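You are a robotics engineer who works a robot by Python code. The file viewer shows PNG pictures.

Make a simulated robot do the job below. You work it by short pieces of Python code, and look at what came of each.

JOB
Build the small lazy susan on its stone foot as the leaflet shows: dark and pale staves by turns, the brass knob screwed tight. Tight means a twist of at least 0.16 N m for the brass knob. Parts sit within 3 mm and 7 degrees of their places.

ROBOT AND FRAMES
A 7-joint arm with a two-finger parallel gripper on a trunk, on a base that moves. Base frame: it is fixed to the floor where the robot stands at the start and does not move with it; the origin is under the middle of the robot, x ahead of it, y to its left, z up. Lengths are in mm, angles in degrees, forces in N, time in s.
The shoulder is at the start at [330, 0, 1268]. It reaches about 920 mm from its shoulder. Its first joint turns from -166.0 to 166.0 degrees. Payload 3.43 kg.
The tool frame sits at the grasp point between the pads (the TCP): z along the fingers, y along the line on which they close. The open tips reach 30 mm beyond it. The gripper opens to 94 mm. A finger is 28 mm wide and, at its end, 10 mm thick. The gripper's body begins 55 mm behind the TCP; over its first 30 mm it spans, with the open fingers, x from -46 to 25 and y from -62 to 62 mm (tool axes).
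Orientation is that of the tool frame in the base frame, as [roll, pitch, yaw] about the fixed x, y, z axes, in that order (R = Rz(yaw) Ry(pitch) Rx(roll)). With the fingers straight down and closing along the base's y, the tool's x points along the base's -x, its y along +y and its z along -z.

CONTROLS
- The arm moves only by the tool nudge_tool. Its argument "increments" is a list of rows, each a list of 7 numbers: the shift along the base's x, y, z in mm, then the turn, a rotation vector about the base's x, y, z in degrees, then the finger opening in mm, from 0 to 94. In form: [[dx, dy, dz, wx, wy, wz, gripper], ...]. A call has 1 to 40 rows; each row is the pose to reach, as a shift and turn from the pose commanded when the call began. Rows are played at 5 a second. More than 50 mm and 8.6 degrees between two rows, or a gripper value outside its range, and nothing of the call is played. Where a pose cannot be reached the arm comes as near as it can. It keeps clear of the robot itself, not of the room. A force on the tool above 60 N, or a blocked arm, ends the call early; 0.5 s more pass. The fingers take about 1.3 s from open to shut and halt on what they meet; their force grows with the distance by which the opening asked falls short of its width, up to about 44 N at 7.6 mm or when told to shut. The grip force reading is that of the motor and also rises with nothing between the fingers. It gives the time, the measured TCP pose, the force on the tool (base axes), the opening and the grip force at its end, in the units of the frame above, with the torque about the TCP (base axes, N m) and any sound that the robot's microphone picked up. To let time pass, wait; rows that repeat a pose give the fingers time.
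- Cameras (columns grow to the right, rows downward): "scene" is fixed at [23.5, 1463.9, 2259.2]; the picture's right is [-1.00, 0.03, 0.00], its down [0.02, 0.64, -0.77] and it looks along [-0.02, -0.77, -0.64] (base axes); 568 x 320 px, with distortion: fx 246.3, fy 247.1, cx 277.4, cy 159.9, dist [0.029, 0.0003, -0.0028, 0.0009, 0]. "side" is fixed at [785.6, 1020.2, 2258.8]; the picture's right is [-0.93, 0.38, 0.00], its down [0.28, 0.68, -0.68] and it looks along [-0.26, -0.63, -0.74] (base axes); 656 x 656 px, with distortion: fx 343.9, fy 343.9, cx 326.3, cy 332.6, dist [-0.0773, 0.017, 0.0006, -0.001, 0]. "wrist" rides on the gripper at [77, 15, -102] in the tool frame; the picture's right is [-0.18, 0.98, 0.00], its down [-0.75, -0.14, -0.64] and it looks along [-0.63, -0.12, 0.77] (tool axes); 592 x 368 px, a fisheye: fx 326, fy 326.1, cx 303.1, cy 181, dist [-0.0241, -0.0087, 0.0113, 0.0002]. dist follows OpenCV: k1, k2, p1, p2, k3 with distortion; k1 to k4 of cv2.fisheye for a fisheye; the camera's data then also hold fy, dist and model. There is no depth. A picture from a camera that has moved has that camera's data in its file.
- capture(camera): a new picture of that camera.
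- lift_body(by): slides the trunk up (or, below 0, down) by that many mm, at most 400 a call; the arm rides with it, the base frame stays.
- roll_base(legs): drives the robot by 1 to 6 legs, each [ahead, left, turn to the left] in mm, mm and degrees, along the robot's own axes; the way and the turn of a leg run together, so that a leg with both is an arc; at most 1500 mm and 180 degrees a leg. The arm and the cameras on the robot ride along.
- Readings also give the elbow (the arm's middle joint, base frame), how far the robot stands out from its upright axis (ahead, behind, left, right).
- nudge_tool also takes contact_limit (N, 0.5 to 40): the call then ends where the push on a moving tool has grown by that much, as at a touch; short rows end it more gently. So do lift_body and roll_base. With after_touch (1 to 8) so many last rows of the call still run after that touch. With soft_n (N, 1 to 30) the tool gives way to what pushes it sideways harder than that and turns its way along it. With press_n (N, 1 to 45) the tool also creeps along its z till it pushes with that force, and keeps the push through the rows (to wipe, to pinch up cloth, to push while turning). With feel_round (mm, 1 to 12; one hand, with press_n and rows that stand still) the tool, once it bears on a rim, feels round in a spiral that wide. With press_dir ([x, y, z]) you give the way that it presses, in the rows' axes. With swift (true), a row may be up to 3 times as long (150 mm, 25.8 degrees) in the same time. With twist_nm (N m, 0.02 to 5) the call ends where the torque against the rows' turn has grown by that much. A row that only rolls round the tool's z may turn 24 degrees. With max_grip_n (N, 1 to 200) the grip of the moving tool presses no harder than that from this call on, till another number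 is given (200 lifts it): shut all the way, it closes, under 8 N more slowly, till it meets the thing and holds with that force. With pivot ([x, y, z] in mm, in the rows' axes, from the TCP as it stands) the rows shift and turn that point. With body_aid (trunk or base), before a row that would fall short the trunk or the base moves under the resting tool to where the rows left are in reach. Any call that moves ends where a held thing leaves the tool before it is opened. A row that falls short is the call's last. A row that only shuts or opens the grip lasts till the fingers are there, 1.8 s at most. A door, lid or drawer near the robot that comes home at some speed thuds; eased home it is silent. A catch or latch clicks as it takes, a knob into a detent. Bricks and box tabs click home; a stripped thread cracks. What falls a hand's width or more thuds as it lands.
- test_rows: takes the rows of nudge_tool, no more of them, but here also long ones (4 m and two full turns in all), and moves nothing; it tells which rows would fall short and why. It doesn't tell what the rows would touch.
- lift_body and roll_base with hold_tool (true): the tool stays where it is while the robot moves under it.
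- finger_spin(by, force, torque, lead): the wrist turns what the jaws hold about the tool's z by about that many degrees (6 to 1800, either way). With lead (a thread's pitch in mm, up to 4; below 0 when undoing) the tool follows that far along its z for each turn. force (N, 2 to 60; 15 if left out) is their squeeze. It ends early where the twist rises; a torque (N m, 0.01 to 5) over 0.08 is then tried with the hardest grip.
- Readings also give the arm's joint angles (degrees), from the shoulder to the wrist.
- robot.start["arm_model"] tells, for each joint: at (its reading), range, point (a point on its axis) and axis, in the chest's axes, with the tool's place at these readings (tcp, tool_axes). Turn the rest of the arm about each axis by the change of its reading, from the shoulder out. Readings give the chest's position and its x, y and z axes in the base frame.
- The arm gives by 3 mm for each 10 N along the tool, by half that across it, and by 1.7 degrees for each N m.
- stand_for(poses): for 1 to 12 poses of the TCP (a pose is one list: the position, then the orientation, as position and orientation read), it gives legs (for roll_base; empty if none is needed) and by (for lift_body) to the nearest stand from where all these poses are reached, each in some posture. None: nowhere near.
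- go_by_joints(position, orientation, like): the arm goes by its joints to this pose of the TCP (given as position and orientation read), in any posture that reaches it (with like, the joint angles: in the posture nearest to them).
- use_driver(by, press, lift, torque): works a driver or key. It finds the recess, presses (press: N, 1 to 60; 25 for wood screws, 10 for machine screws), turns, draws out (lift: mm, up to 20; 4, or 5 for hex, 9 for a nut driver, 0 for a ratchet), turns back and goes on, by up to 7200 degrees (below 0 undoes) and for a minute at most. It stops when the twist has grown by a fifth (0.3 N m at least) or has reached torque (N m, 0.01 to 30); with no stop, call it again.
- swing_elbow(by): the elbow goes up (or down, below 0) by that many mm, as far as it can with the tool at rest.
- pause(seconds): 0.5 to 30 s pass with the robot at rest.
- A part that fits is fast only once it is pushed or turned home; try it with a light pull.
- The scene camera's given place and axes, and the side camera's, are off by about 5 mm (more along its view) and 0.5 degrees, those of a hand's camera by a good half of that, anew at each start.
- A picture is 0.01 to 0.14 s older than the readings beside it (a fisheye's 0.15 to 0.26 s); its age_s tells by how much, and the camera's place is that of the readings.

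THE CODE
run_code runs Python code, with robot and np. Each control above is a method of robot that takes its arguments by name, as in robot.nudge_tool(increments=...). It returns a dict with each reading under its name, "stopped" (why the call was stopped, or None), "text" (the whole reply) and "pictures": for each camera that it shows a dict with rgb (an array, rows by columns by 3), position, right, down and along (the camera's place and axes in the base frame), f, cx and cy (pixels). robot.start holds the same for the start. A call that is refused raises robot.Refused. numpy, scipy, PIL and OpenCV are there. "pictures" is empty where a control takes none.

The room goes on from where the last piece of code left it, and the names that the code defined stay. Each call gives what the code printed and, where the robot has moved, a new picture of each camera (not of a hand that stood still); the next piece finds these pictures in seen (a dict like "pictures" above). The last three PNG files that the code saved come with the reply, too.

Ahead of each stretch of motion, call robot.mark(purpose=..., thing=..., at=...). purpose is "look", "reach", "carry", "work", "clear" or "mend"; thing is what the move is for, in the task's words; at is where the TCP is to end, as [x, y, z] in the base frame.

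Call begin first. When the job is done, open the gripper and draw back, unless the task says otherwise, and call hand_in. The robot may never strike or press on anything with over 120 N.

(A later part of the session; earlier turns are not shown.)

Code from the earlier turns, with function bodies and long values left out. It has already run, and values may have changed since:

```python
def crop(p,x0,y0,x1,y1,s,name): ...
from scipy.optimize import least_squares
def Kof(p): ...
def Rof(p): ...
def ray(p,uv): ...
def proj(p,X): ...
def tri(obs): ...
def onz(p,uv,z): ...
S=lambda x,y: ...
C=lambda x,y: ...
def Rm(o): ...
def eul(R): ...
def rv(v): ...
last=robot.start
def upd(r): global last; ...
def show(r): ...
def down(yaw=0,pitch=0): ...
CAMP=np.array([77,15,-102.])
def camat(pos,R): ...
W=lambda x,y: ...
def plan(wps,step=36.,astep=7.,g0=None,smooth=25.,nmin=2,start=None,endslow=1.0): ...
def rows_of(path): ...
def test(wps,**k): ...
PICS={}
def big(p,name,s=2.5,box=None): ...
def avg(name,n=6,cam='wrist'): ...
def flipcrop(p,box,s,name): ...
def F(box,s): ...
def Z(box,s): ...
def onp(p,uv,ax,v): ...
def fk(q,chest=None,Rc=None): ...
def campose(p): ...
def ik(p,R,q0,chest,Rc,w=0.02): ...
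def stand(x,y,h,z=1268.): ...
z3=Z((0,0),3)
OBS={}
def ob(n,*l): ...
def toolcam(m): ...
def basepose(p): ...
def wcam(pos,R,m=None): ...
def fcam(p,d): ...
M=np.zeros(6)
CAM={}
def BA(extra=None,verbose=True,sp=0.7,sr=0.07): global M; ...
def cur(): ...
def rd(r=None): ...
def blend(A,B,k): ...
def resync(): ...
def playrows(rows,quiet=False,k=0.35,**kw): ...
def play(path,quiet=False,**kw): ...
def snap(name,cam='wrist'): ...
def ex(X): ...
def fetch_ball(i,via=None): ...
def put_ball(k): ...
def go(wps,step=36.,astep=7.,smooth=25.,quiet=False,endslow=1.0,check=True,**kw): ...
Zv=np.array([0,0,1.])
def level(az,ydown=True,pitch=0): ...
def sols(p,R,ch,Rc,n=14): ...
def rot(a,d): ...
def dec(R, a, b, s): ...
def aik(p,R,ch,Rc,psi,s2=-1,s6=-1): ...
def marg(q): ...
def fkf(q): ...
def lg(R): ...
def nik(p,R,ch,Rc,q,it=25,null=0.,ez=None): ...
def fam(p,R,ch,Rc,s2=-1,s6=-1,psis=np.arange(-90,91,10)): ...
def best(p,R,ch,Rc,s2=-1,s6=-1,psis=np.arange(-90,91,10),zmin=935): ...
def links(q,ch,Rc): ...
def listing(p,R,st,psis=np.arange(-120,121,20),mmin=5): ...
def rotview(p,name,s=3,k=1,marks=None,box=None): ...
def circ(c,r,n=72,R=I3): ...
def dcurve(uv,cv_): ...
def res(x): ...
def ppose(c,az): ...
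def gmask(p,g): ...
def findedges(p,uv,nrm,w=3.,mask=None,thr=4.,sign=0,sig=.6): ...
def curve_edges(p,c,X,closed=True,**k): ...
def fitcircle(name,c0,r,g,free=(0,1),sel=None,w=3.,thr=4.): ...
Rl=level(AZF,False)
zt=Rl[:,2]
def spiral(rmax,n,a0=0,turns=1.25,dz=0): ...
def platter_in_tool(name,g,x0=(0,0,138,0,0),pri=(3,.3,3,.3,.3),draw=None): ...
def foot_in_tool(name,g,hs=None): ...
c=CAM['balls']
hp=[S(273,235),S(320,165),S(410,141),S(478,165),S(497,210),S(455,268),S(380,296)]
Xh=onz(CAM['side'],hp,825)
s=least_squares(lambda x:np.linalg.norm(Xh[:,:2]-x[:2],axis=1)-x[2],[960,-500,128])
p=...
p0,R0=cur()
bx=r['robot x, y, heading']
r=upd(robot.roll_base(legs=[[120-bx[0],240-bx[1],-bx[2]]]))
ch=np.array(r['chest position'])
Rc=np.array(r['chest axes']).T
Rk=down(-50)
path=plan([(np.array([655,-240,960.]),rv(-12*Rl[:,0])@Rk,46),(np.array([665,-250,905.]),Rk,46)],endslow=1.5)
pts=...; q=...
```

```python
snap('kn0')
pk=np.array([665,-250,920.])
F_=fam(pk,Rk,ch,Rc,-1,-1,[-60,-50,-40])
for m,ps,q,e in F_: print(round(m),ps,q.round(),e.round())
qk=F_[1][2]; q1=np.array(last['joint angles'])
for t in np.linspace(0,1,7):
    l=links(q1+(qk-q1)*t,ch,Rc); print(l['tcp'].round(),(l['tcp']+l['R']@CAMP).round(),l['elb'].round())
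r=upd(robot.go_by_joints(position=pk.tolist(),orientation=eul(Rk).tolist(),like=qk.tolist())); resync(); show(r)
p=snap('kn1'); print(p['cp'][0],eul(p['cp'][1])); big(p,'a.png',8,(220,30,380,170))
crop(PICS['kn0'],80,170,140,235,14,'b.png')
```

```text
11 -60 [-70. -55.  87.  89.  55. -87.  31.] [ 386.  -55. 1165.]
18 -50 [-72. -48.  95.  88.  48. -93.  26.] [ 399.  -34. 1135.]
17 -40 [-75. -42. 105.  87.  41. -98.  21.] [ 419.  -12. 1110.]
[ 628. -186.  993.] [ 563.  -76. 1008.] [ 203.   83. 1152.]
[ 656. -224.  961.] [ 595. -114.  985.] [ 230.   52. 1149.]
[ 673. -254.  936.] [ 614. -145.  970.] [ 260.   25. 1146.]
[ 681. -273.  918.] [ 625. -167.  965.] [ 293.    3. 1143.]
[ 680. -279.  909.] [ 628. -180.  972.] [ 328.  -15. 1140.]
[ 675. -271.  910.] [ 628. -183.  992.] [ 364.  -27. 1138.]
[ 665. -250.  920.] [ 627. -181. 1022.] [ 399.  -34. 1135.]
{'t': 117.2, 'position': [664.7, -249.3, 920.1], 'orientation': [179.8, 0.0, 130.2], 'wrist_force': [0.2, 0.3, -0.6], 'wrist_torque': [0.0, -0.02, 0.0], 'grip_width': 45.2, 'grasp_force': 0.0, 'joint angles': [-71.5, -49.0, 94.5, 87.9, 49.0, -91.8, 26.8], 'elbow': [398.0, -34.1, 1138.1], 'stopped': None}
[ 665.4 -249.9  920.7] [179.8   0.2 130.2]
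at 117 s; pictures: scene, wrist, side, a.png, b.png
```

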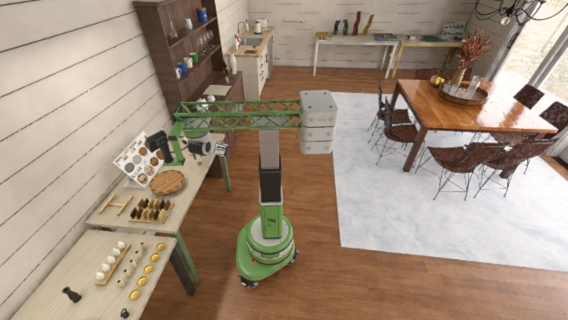

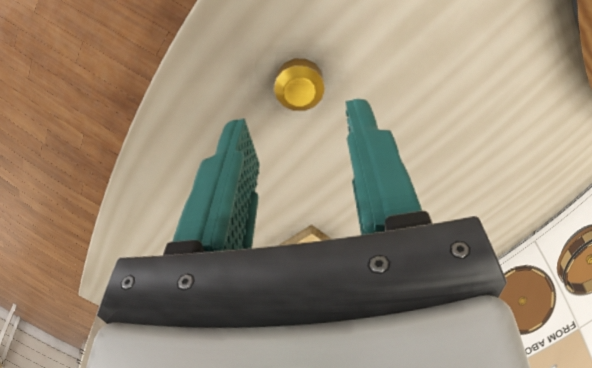

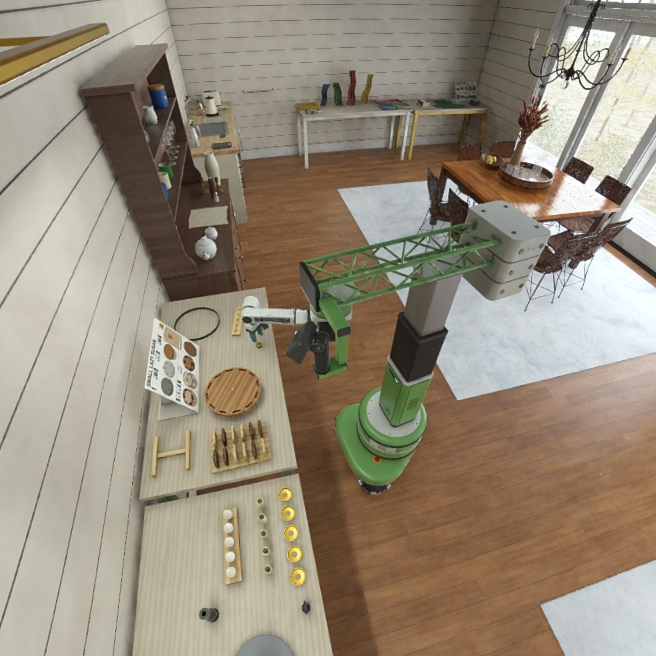

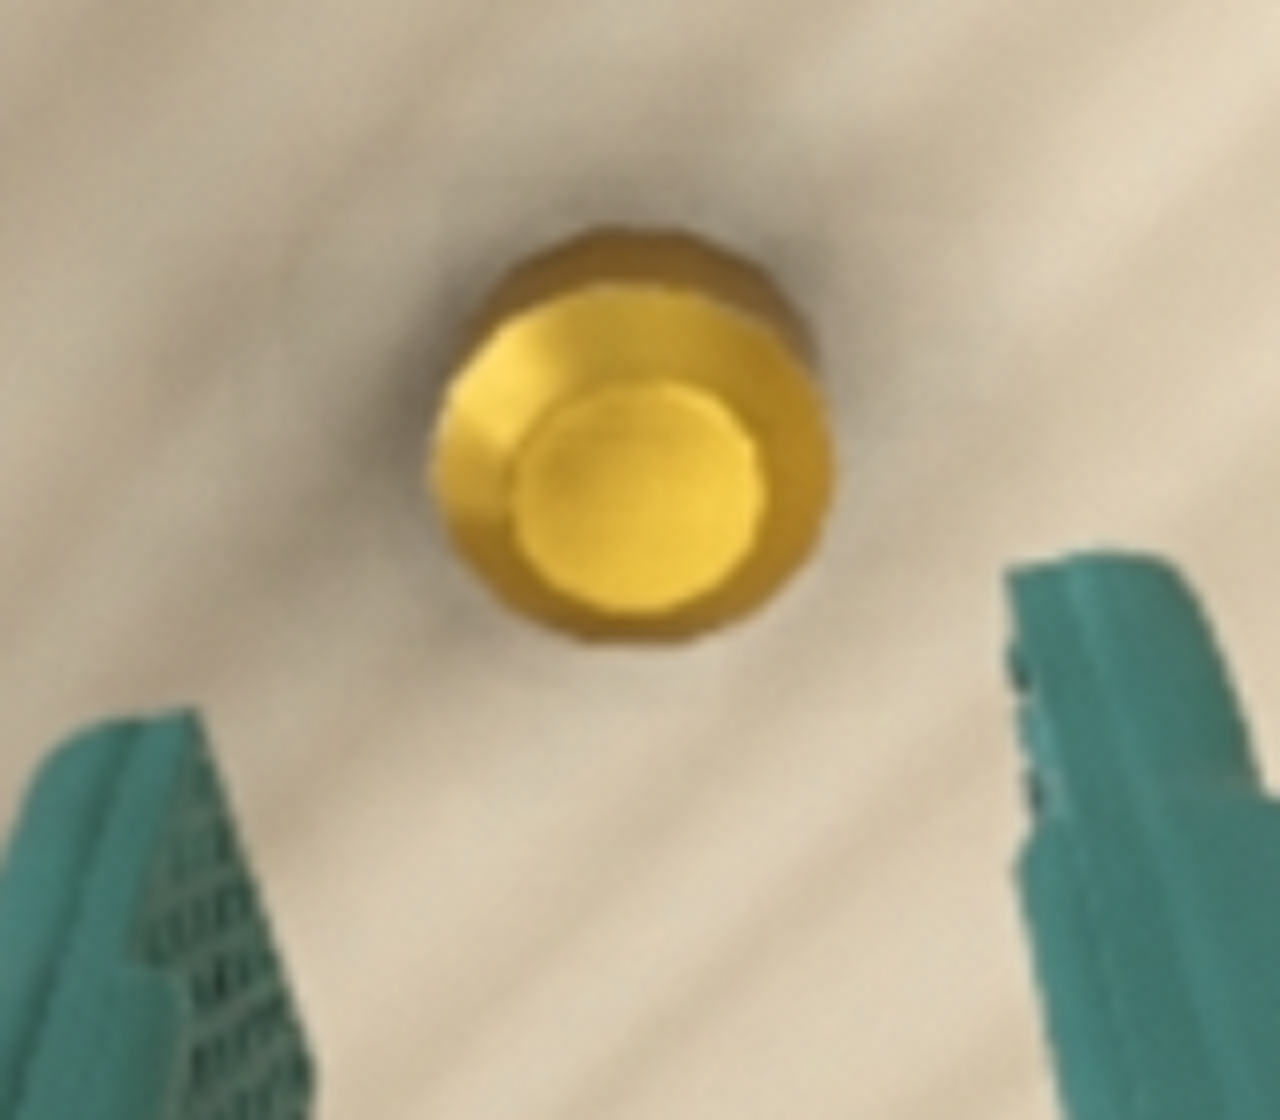

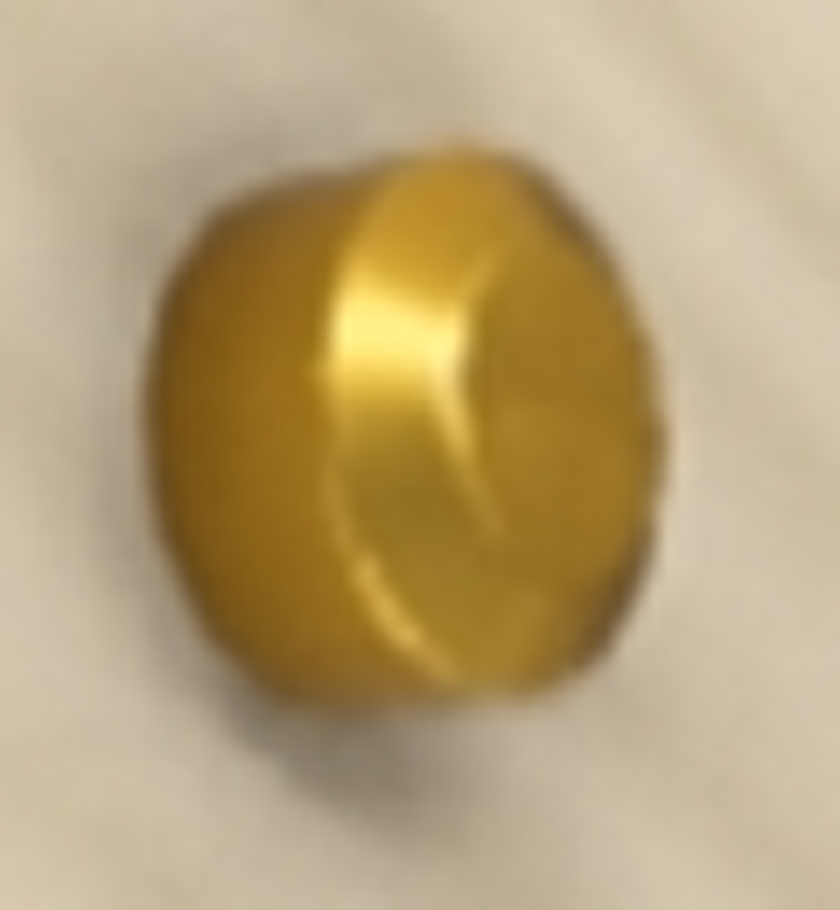

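```python
z8=Z((220,30),8); z14=Z((80,170),14); z16=Z((35,60),16)
top=tri([(CAM['kn1'],z8(640,497)),(CAM['kn0'],z14(560,425)),(CAM['balls'],z16(310,550))]); sh=tri([(CAM['kn1'],z8(633,466)),(CAM['kn0'],z14(495,425)),(CAM['balls'],z16(362,505))])
print(top,sh)
a=fitcircle('kn1',sh[0],16,45,(0,1,3),w=1.5); print(a[:3]); b=fitcircle('kn1',top[0],9.6,45,(0,1,3),w=1.5); print(b[:3])
bb=fitcircle('kn1',[*a[0][:2],820],a[0][3],45,(2,),sel=lambda o:o[:,1]<66,w=1.5); print('base',bb[:3])
Tp,TR=basepose(PICS['kn1']); print(TR.T@(a[0][:3]-Tp),TR.T@(b[0][:3]-Tp))
for n in ('pl14','pl15','pl16'):
    print(n,fitcircle(n,[858,15.2,874],133.4,45,(0,1,2),w=2.5)[:3])
```

```text
(array([ 664.6, -250.9,  841.3]), [array([-1.3,  0.2]), array([ 1.7, -0.7]), array([ 1.2, -1.2])]) (array([ 664.5, -250.5,  836.3]), [array([-0.3,  0.2]), array([ 1.4, -0.1]), array([ 1. , -1.1])])
(array([ 664.8, -250.6,  836.3,   15.7]), np.int64(237), np.float64(0.1263879630688687))
(array([ 664.7, -250.4,  841.3,    9.9]), np.int64(223), np.float64(0.2348838003710999))
base (array([ 664.8, -250.6,  822. ,   15.7]), np.int64(66), np.float64(0.12949422890682846))
[-0.5 -1.1 84.1] [-0.3 -1.1 79.1]
pl14 (array([870.4, -13.3, 870.5, 133.4]), np.int64(133), np.float64(0.3642649838999201))
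pl15 (array([854.9,  21.2, 874.1, 133.4]), np.int64(120), np.float64(0.24428565379435072))
pl16 (array([861.2,  13.4, 870.6, 133.4]), np.int64(95), np.float64(0.2389998431414339))
at 117 s; pictures: none, as the robot has not moved
```

```python
p0,R0=cur()
tg=p0+TR@np.array([-.7,-1.1,0]); tg[2]=p0[2]-(Tp[2]-853.5)
r=go([(tg,Rk,42)],step=22,endslow=1.6)
p=snap('kn2'); Tp,TR=basepose(p); print(Tp)
a=fitcircle('kn2',[664.7,-250.5,835.5],15.8,42,(0,1,2),w=3); b=fitcircle('kn2',[664.7,-250.5,841],9.9,42,(0,1,2),w=3)
print(a[:3],b[:3]); print(TR.T@(a[0][:3]-Tp),TR.T@(b[0][:3]-Tp))
rotview(p,'a.png',8,0,np.r_[a[3][::4],b[3][::4]],(220,80,380,220))
```

```text
{'t': 118.7, 'position': [664.4, -251.1, 852.7], 'orientation': [-179.6, 0.1, 129.6], 'wrist_force': [-0.3, -0.2, 0.5], 'wrist_torque': [-0.02, -0.03, 0.01], 'grip_width': 42.2, 'grasp_force': 0.0, 'joint angles': [-74.4, -46.4, 91.9, 77.4, 46.6, -82.8, 24.3], 'elbow': [415.0, -24.9, 1124.8], 'stopped': None}
  > joints allow a turn about the tool's z of: [170.0, -210.0]
  read-pred [ 0.1 -0.6 -0.5]
[ 664.2 -251.4  852.7]
(array([ 666.2, -251.4,  834. ,   15.8]), np.int64(236), np.float64(0.2511003430656796)) (array([ 665.7, -250.2,  840.6,    9.9]), np.int64(136), np.float64(0.21851106296229258))
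[-1.2  1.6 18.7] [-0.   1.9 12.1]
at 119 s; pictures: scene, wrist, side, a.png
```

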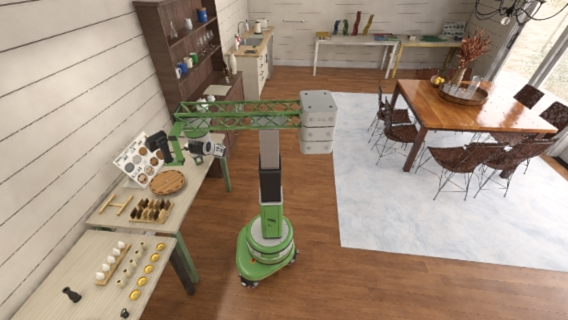

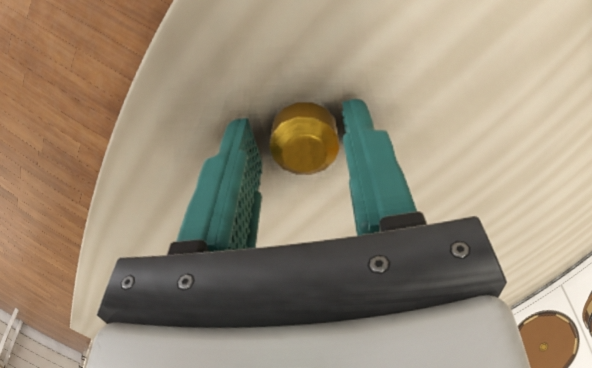

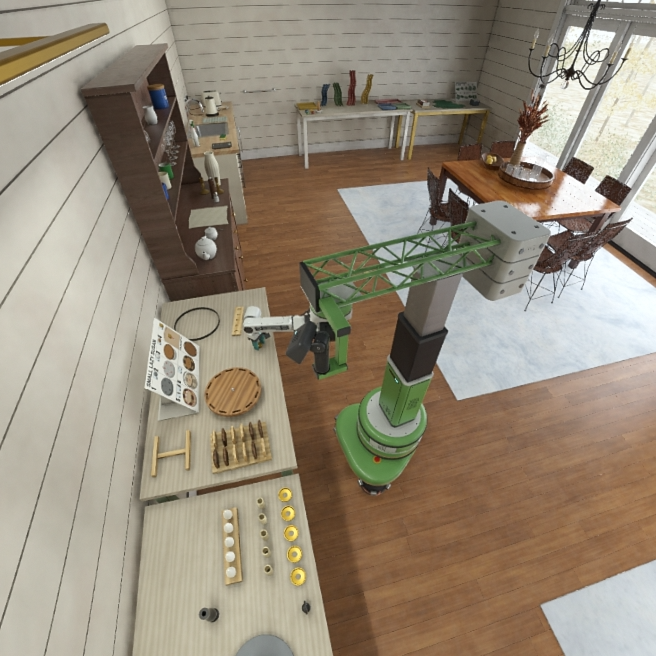

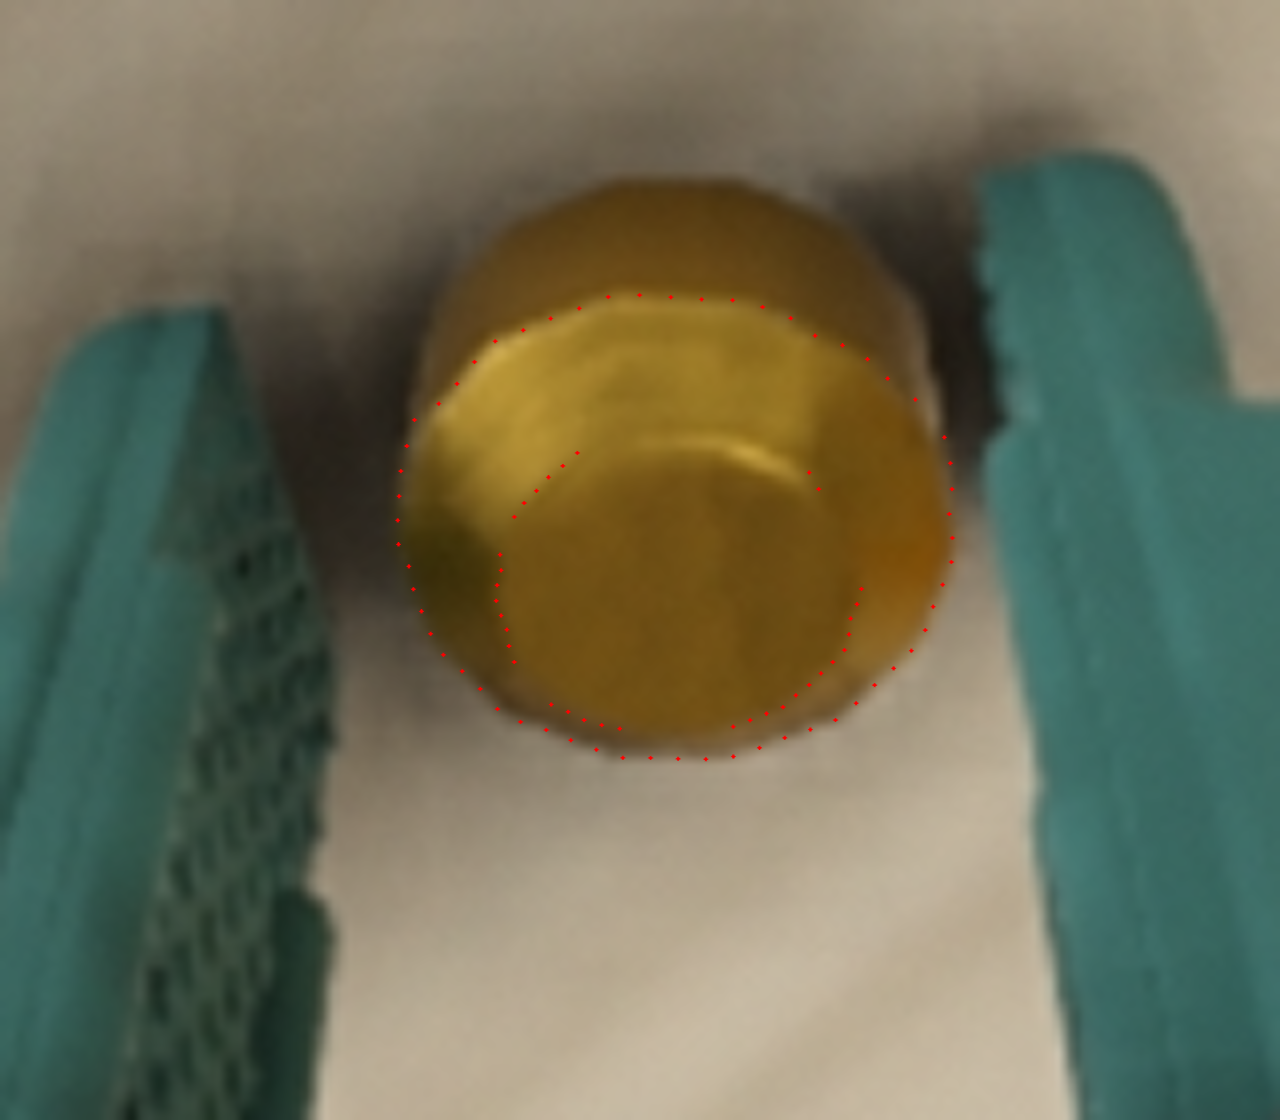

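```python
d=TR@np.array([-.3,1.3,0])
r=playrows([[d[0],d[1],0,0,0,0,38],[d[0],d[1],0,0,0,0,0]],max_grip_n=25)
snap('kn3')
if 28<r['grip_width']<34:
    p0,R0=cur(); robot.mark(purpose='carry',thing='brass knob',at=[858,15.2,918])
    path=plan([(p0+[0,0,40],Rk,0),(p0+[40,55,105],Rk,0),([830,-22,972],Rk,0),([858,15.2,968],Rk,0)],endslow=2)
    r=play(path+[path[-1]]*2)
    p=snap('kn4'); print(p['cp'][0],eul(p['cp'][1])); big(p,'a.png',3); big(p,'b.png',8,(220,50,380,200))
```

```text
{'t': 119.9, 'position': [665.6, -250.8, 852.4], 'orientation': [-179.6, 0.0, 129.7], 'wrist_force': [-0.2, 0.4, 1.7], 'wrist_torque': [0.02, -0.01, 0.01], 'grip_width': 31.1, 'grasp_force': 21.6, 'joint angles': [-74.5, -46.4, 91.9, 77.5, 46.6, -82.9, 24.5], 'elbow': [415.8, -26.1, 1124.6], 'stopped': None}
  > joints allow a turn about the tool's z of: [170.0, -210.0]
  read-pred [ 0.1 -0.7 -0.6]
{'t': 123.4, 'position': [858.8, 15.1, 967.8], 'orientation': [-179.9, -0.1, 130.1], 'wrist_force': [0.2, -0.8, -1.5], 'wrist_torque': [0.04, 0.03, 0.03], 'grip_width': 31.1, 'grasp_force': 21.8, 'joint angles': [-97.0, -46.0, 90.3, 109.4, 47.8, -103.6, 70.9], 'elbow': [522.0, -14.8, 1119.6], 'stopped': None}
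  > mean force: [1.0, 0.1, -1.61]
  > joints allow a turn about the tool's z of: [110.0, -250.0]
  read-pred [ 0.8 -0.1 -0.2]
[858.5  13.3 968.7] [-180.     0.   130.2]
at 123 s; pictures: scene, wrist, side, a.png, b.png
```

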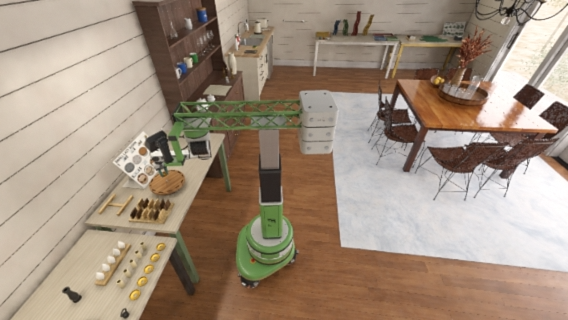

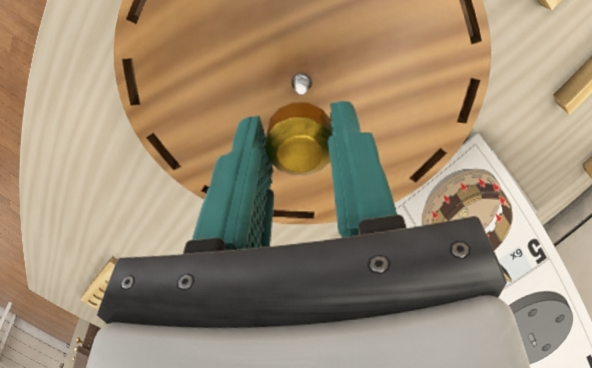

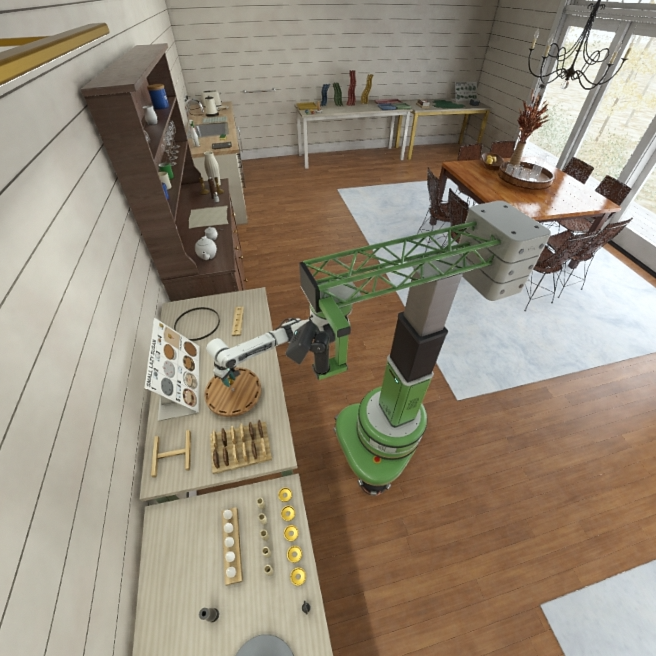

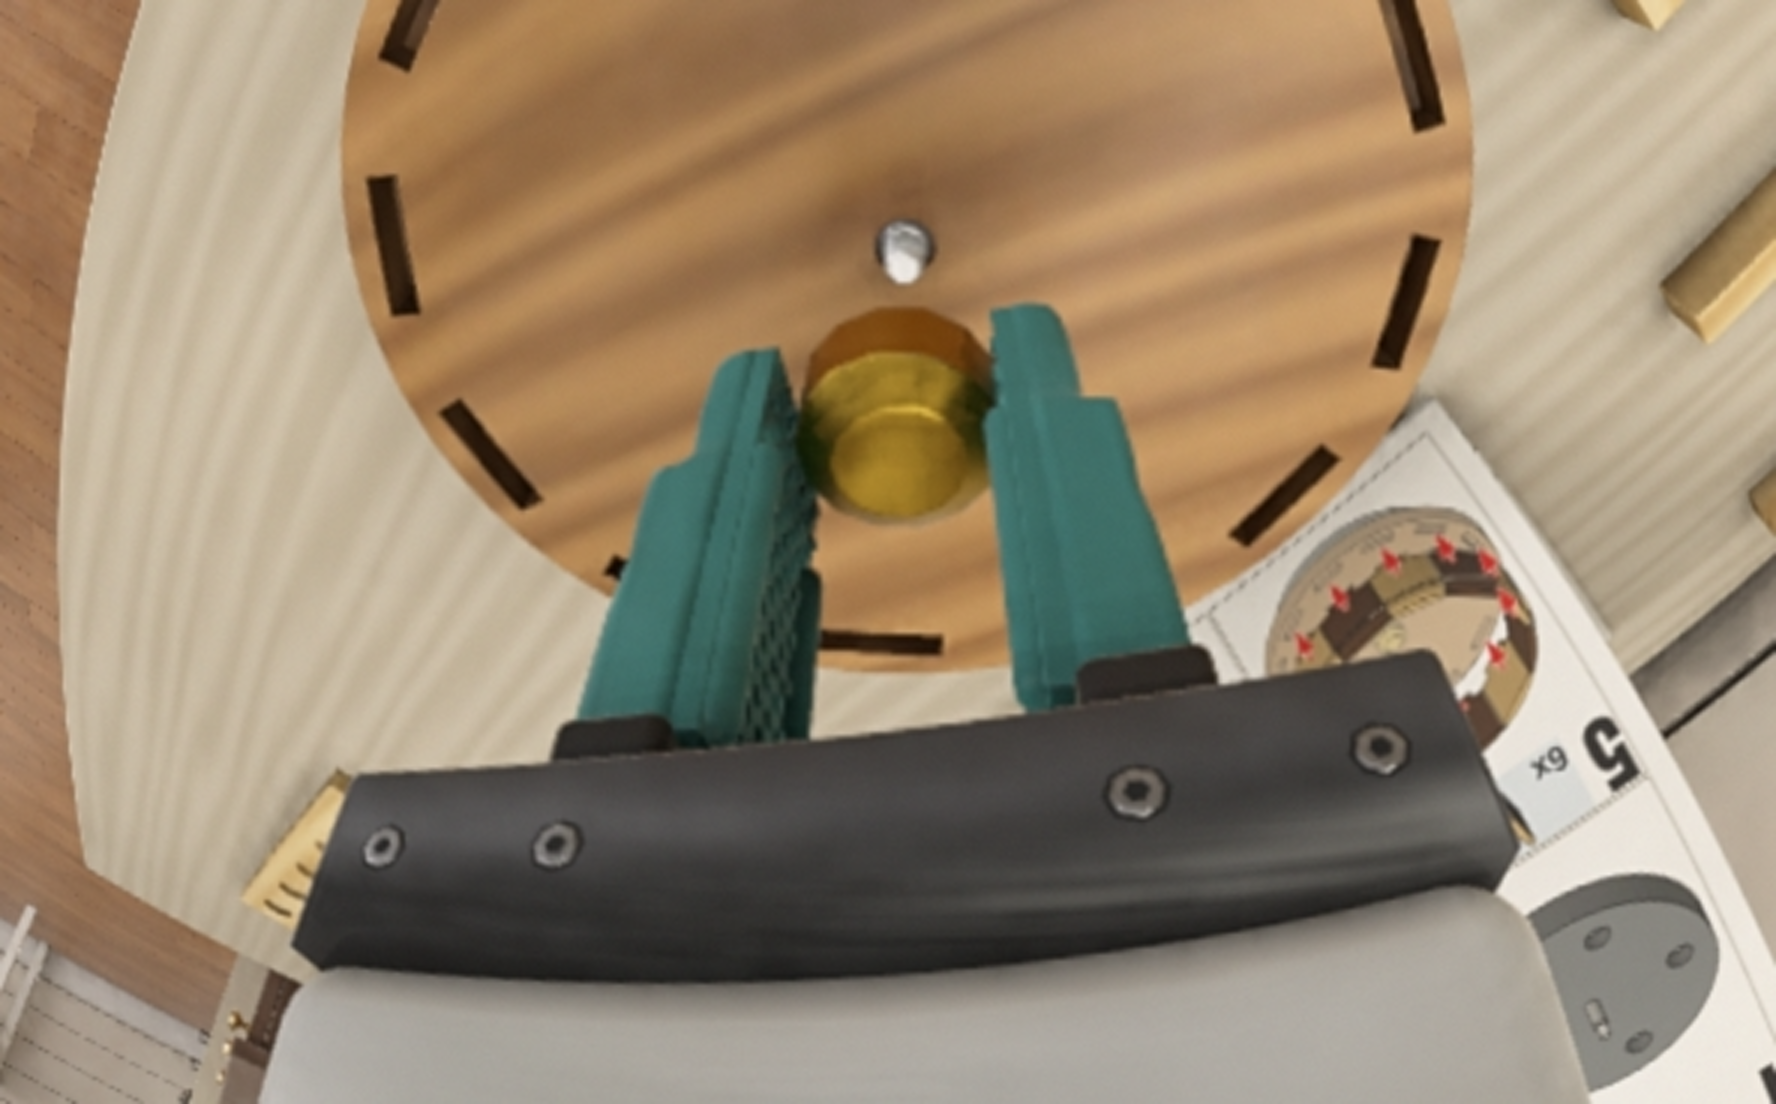

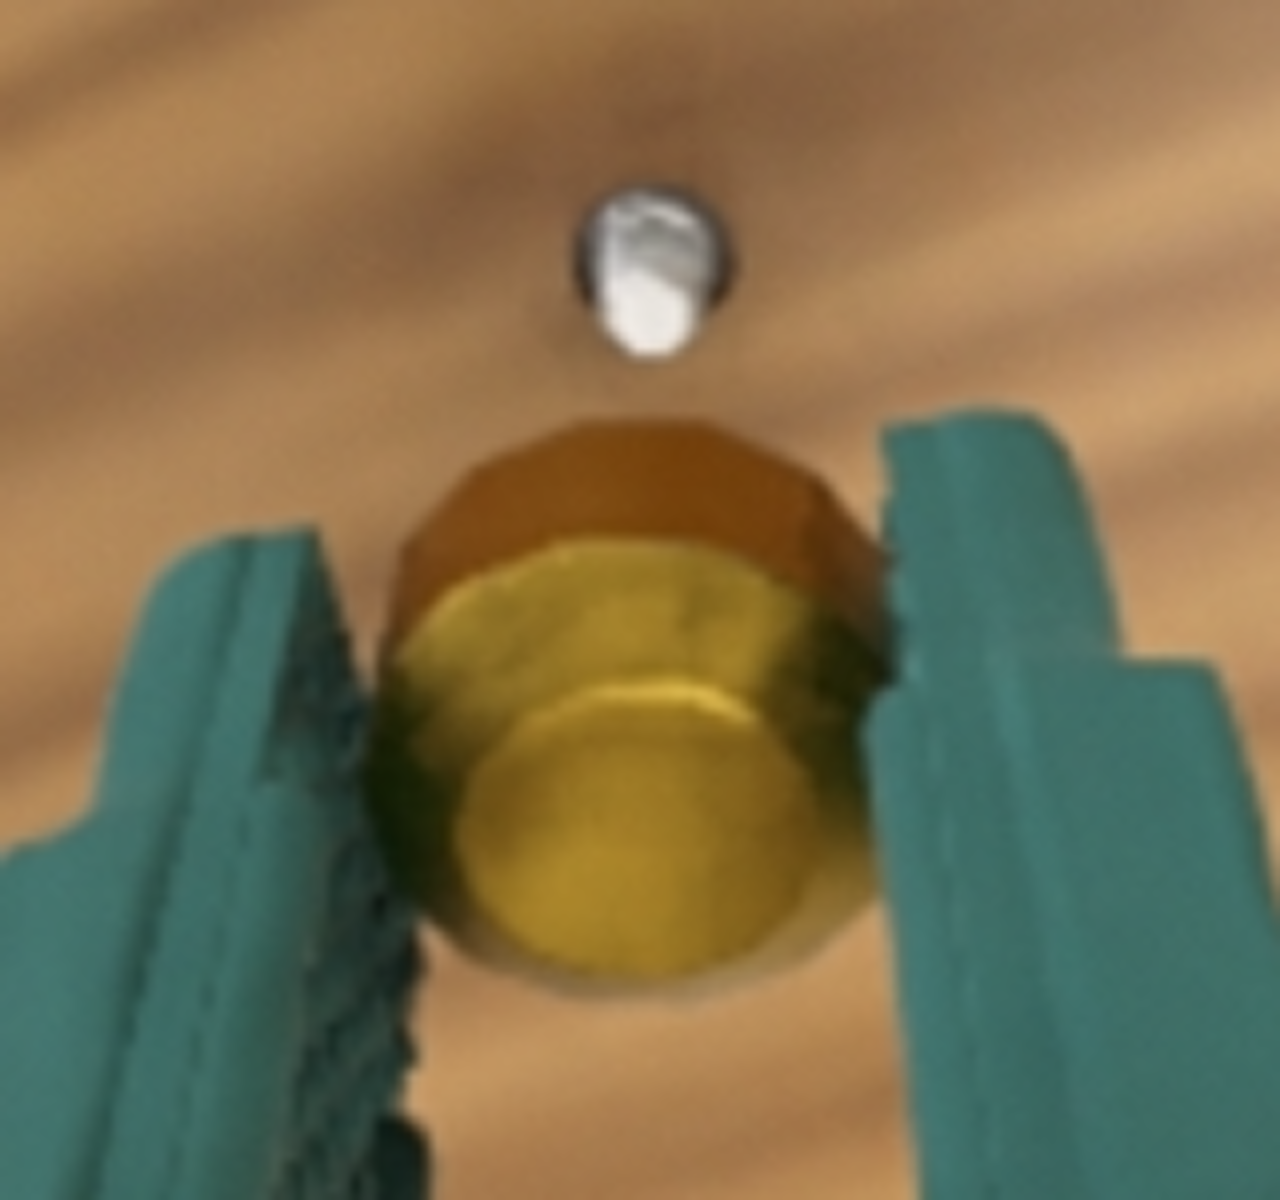

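```python
SL=dict(ri=118.3,ro=126.3,hl=18.2,R=133.4)
def plat_pts(x,skip=()):
    cx,cy,z,ph,ri,ro,hl,R=x; Pn=[];Nn=[];K=[]
    for k in range(12):
        if k in skip: continue
        a=np.radians(ph+30*k); er=np.array([np.cos(a),np.sin(a),0]); et=np.array([-er[1],er[0],0])
        for s in np.linspace(-.82,.82,9):
            Pn+=[er*ri+et*s*hl,er*ro+et*s*hl]; Nn+=[-er,er]; K+=[k,k]
        for s in (.3,.5,.7):
            Pn+=[er*(ri+s*(ro-ri))+et*hl,er*(ri+s*(ro-ri))-et*hl]; Nn+=[et,-et]; K+=[k,k]
    for a in np.linspace(0,2*np.pi,150,endpoint=False):
        er=np.array([np.cos(a),np.sin(a),0]); Pn.append(er*R); Nn.append(er); K.append(-1)
    return np.array(Pn)+[cx,cy,z],np.array(Nn),np.array(K)
def edge_setup(p,c,Pn,Nn):
    uv=proj(c,Pn); T=np.cross(Nn,Zv); tg=proj(c,Pn+T*.5)-uv; n=np.c_[tg[:,1],-tg[:,0]]; n/=np.linalg.norm(n,axis=1)[:,None]
    n*=np.sign(((proj(c,Pn+Nn*.5)-uv)*n).sum(1))[:,None]; return uv,n
def fitplat(name,x0,g,free=(0,1,2,3),skip=(),ws=(4,2,1.5),extra_mask=None,draw=None,prior=None):
    p=PICS[name]; c=CAM[name]; x=np.array(x0,float); free=list(free); mk=gmask(p,g)
    if extra_mask is not None: mk=mk|extra_mask
    for w in ws:
        Pn,Nn,K=plat_pts(x,skip); uv,n=edge_setup(p,c,Pn,Nn)
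        o,ok=findedges(p,uv,n,w=w,mask=mk,thr=5,sign=1)
        ok&=((Pn-c['position'])@c['along']>20)
        # rim points whose side wall is in view are no silhouette
        ok&=~((K<0)&(((c['position']-Pn)*Nn).sum(1)>-3))
        def res(y):
            z=x.copy(); z[free]=y; r=((proj(c,plat_pts(z,skip)[0][ok])-o[ok])*n[ok]).sum(1)/.3
            return r if prior is None else np.r_[r,prior(z)]
        s=least_squares(res,x[free],loss='cauchy',f_scale=1.); x[free]=s.x
    if draw: rotview(p,draw,3,0,o[ok])
    return x,int(ok.sum()),round(float(np.median(abs(s.fun))*.3),2)
c=CAM['kn4']
sp=onz(c,z3(1405,302),874)-[858,15.2,874]; ph=np.degrees(np.arctan2(sp[1],sp[0]))%30; print(ph,np.linalg.norm(sp))
x0=[858,15.2,874,ph,118.3,126.3,18.2,133.4]
a=fitplat('kn4',x0,31,(0,1,2,3),draw='a.png'); print(np.round(a[0],2).tolist(),a[1:])
b=fitplat('kn4',a[0],31,(0,1,2,3,4,5,6)); print(np.round(b[0],2).tolist(),b[1:])
Tp,TR=basepose(PICS['kn4']); print('platter centre in tool',TR.T@(b[0][:3]-Tp),Tp)
tc=toolcam(M); zk=Z((220,50),8); hz=(TR.T@(b[0][:3]-Tp))[2]
print('hole',onp(tc,zk(654,262),2,hz),'stud top',onp(tc,zk(651,314),2,hz-12.7))
kk=fitcircle('kn4',Tp+TR@[-.5,0,18],15.8,0,(0,1,2),w=3); print('knob',TR.T@(kk[0][:3]-Tp),kk[1:3])
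kk=fitcircle('kn4',Tp+TR@[-.5,0,12],9.9,0,(0,1,2),w=3); print('knob top',TR.T@(kk[0][:3]-Tp),kk[1:3])
print('knob base corners',[onp(tc,zk(*u),2,32.7) for u in [(405,548),(470,472),(585,420),(712,422),(822,474),(885,560)]])
```

```text
25.304041156709506 121.87069912498579
[858.58, 13.88, 874.13, 25.82, 118.3, 126.3, 18.2, 133.4] (180, 0.34)
[858.98, 14.59, 875.29, 25.74, 116.52, 124.98, 18.22, 133.4] (225, 0.12)
platter centre in tool [-0.1  0.7 93. ] [858.4  14.2 968.3]
hole [-0.3  0.5 93. ] stud top [ 0.7  0.5 80.3]
knob [-0.7 -0.4 18.1] (np.int64(172), np.float64(0.2564114851600403))
knob top [-0.2 -0.1 12. ] (np.int64(207), np.float64(0.26441297886587534))
knob base corners [array([  9. , -12.7,  32.7]), array([13.2, -7.8, 32.7]), array([15.3, -0.5, 32.7]), array([13.8,  6.7, 32.7]), array([ 9.3, 12.4, 32.7]), array([ 2.9, 15.2, 32.7])]
at 123 s; pictures: a.png
```

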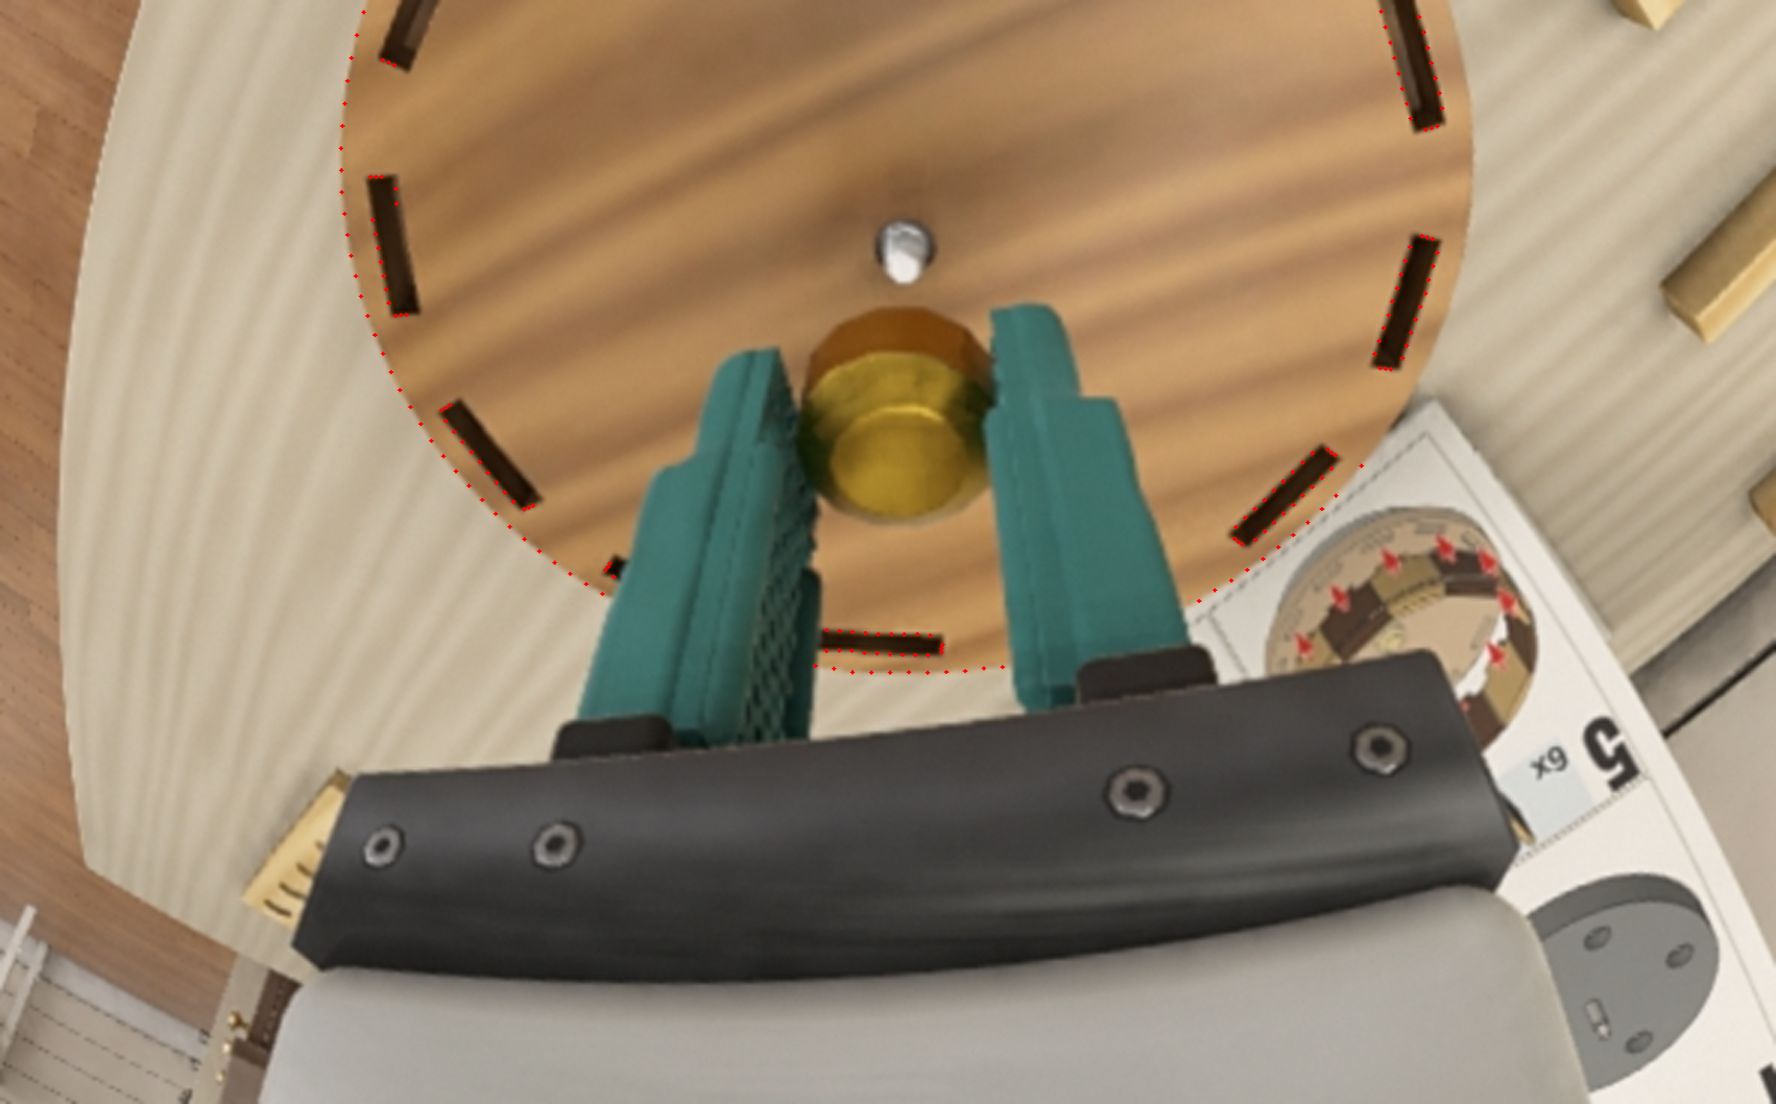

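```python
PLX=b[0].copy()
p0,R0=cur()
tg=p0+TR@np.array([.7,.8,0])+[0,0,-42]
path=plan([(tg,R0,0)],step=16,endslow=1.5); r=play(path+[path[-1]])
p=snap('kn5'); Tp,TR=basepose(p)
b=fitplat('kn5',PLX,31,(0,1,2,3)); e=TR.T@(b[0][:3]-Tp); print(np.round(b[0],2).tolist(),b[1:],'centre in tool',e)
d=TR@np.array([e[0]+.6,e[1]+.2,0]); print(d)
if np.linalg.norm(d)<3:
    r=playrows([[d[0],d[1],-z,0,0,0,0] for z in np.arange(1.5,15,1.2)],contact_limit=3)
    p=snap('kn6'); Tp,TR=basepose(p)
    b=fitplat('kn6',PLX,31,(0,1,2,3)); e=TR.T@(b[0][:3]-Tp); print(np.round(b[0],2).tolist(),b[1:],'centre in tool',e)
    big(p,'a.png',8,(220,60,380,200))
```

```text
{'t': 125.5, 'position': [858.3, 17.1, 926.0], 'orientation': [-179.9, -0.1, 130.1], 'wrist_force': [-0.1, -0.2, -0.3], 'wrist_torque': [0.0, 0.01, 0.03], 'grip_width': 31.1, 'grasp_force': 21.1, 'joint angles': [-96.5, -43.8, 86.9, 104.6, 44.4, -98.5, 68.8], 'elbow': [516.3, -5.7, 1110.1], 'stopped': None}
  > joints allow a turn about the tool's z of: [130.0, -250.0]
  read-pred [-0.1  0.9  0.1]
[858.22, 14.11, 875.56, 25.66, 116.52, 124.98, 18.22, 133.4] (203, 0.12) centre in tool [-1.  -1.4 50.5]
[-0.7 -1.   0. ]
{'t': 128.5, 'position': [859.2, 15.3, 911.9], 'orientation': [-180.0, -0.1, 130.1], 'wrist_force': [2.9, 1.7, -1.2], 'wrist_torque': [-0.05, 0.05, -0.05], 'grip_width': 31.1, 'grasp_force': 21.8, 'joint angles': [-96.3, -43.2, 86.0, 103.0, 43.5, -96.8, 68.0], 'elbow': [515.2, -1.2, 1107.5], 'stopped': "stopped in row 12: the force on the tool changed by as much as was asked; the commanded pose now lies on the row's line, as far along as the tool got"}
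  > joints allow a turn about the tool's z of: [130.0, -250.0]
  > stopped in row 12: the force on the tool changed by as much as was asked; the commanded pose now lies on the row's line, as far along as the tool got
  read-pred [ 1.5 -0.2  0.6]
[858.4, 14.92, 874.87, 25.78, 116.52, 124.98, 18.22, 133.4] (188, 0.12) centre in tool [-0.4  0.  38.1]
at 129 s; pictures: scene, wrist, side, a.png
```

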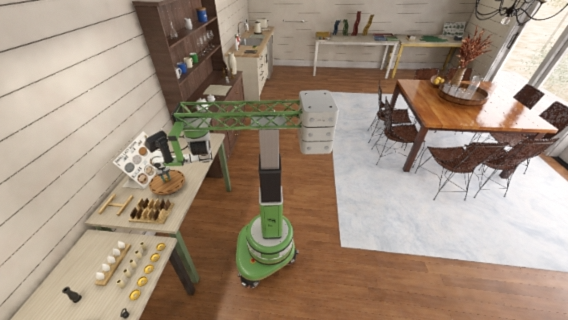

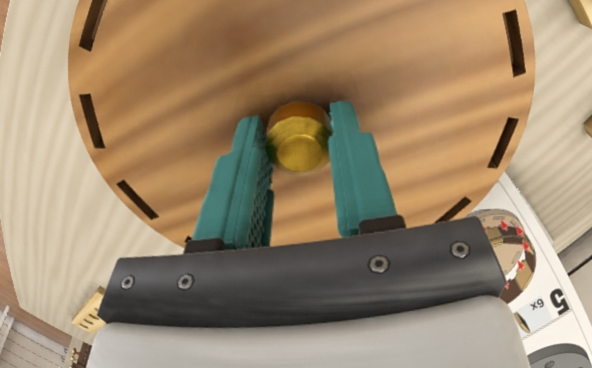

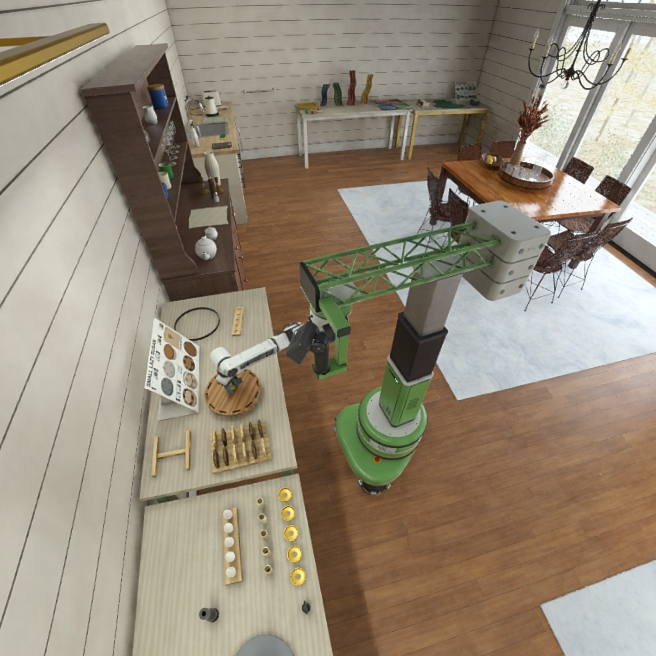

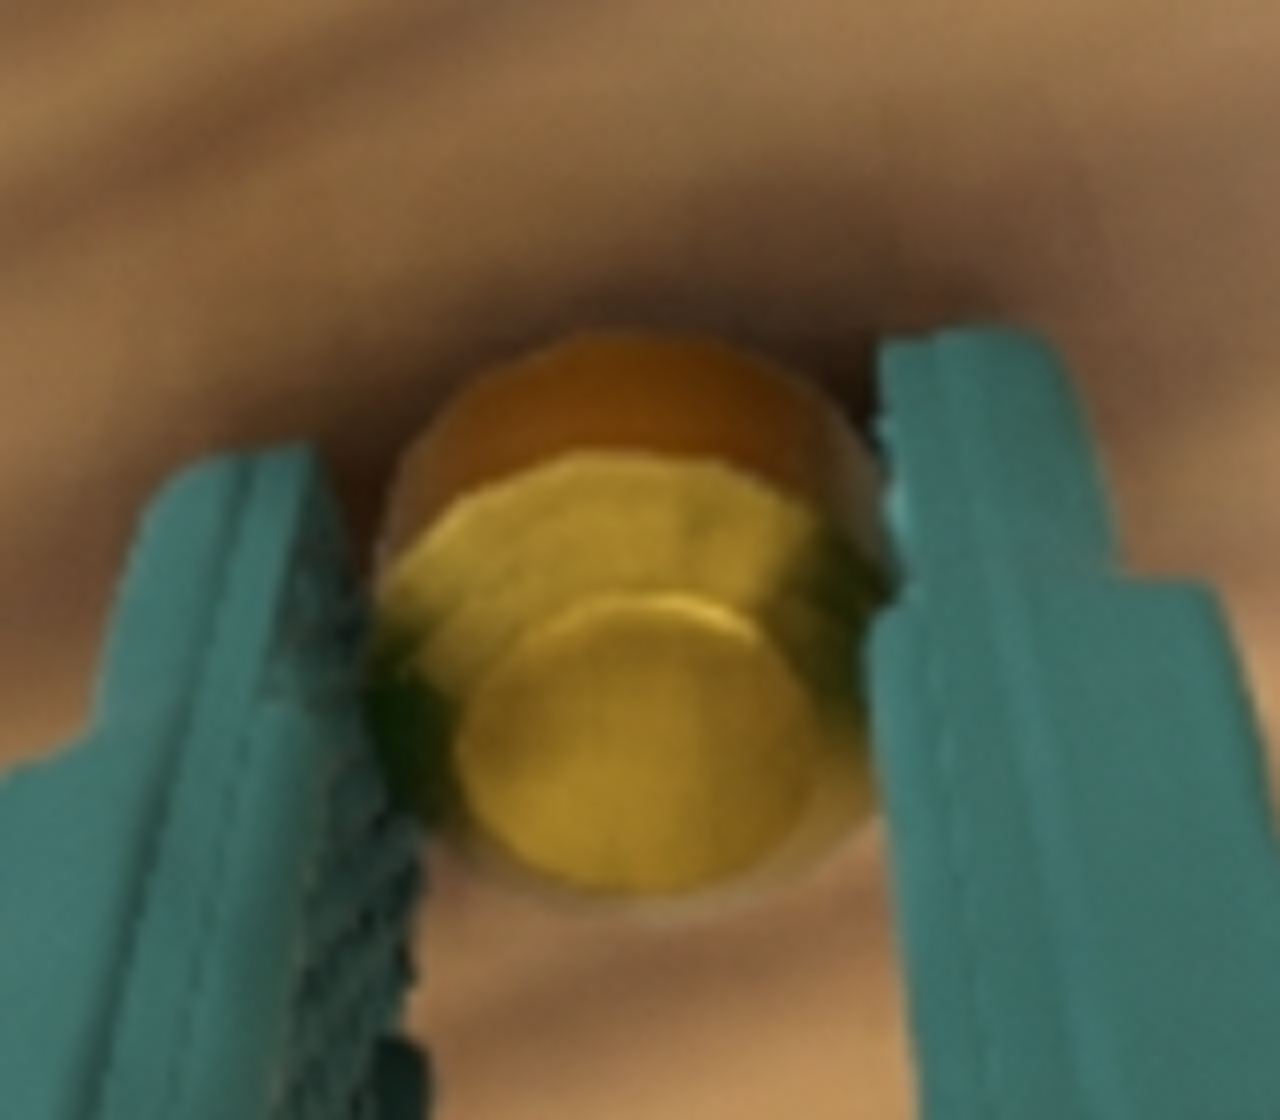

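```python
robot.mark(purpose='work',thing='brass knob',at=[858.5,15,908])
r=playrows([[.45,.25,-z,0,0,0,0] for z in (.3,.9,1.5,2.1,2.7,3.3)],contact_limit=4.5)
def gap(name,g):
    p=snap(name); Tp,TR=basepose(p)
    b=fitplat(name,PLX,g,(0,1,2,3)); e=TR.T@(b[0][:3]-Tp)
    kk=fitcircle(name,b[0][:3]+[0,0,gap.h],15.8,0,(2,),w=4)
    print(name,np.round(b[0][:4],2).tolist(),b[1:],'centre in tool',e,'knob rim over platter',round(kk[0][2]-b[0][2],2),kk[1:3]); return b[0]
gap.h=19.5
gap('kn7',31)
```

```text
{'t': 130.0, 'position': [859.2, 15.3, 911.9], 'orientation': [180.0, 0.0, 130.2], 'wrist_force': [3.6, -0.3, -2.2], 'wrist_torque': [-0.05, -0.04, -0.01], 'grip_width': 30.8, 'grasp_force': 26.0, 'joint angles': [-96.3, -43.2, 86.0, 103.1, 43.5, -96.8, 68.0], 'elbow': [515.2, -1.2, 1107.5], 'stopped': "stopped in row 5: the force on the tool changed by as much as was asked; the commanded pose now lies on the row's line, as far along as the tool got"}
  > joints allow a turn about the tool's z of: [130.0, -250.0]
  > stopped in row 5: the force on the tool changed by as much as was asked; the commanded pose now lies on the row's line, as far along as the tool got
  read-pred [-0.5 -0.2  3.3]
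kn7 [858.42, 14.86, 874.85, 25.82] (189, 0.12) centre in tool [-0.4  0.  38.1] knob rim over platter 20.11 (np.int64(147), np.float64(0.5520413315125611))
at 130 s; pictures: scene, wrist, side
```

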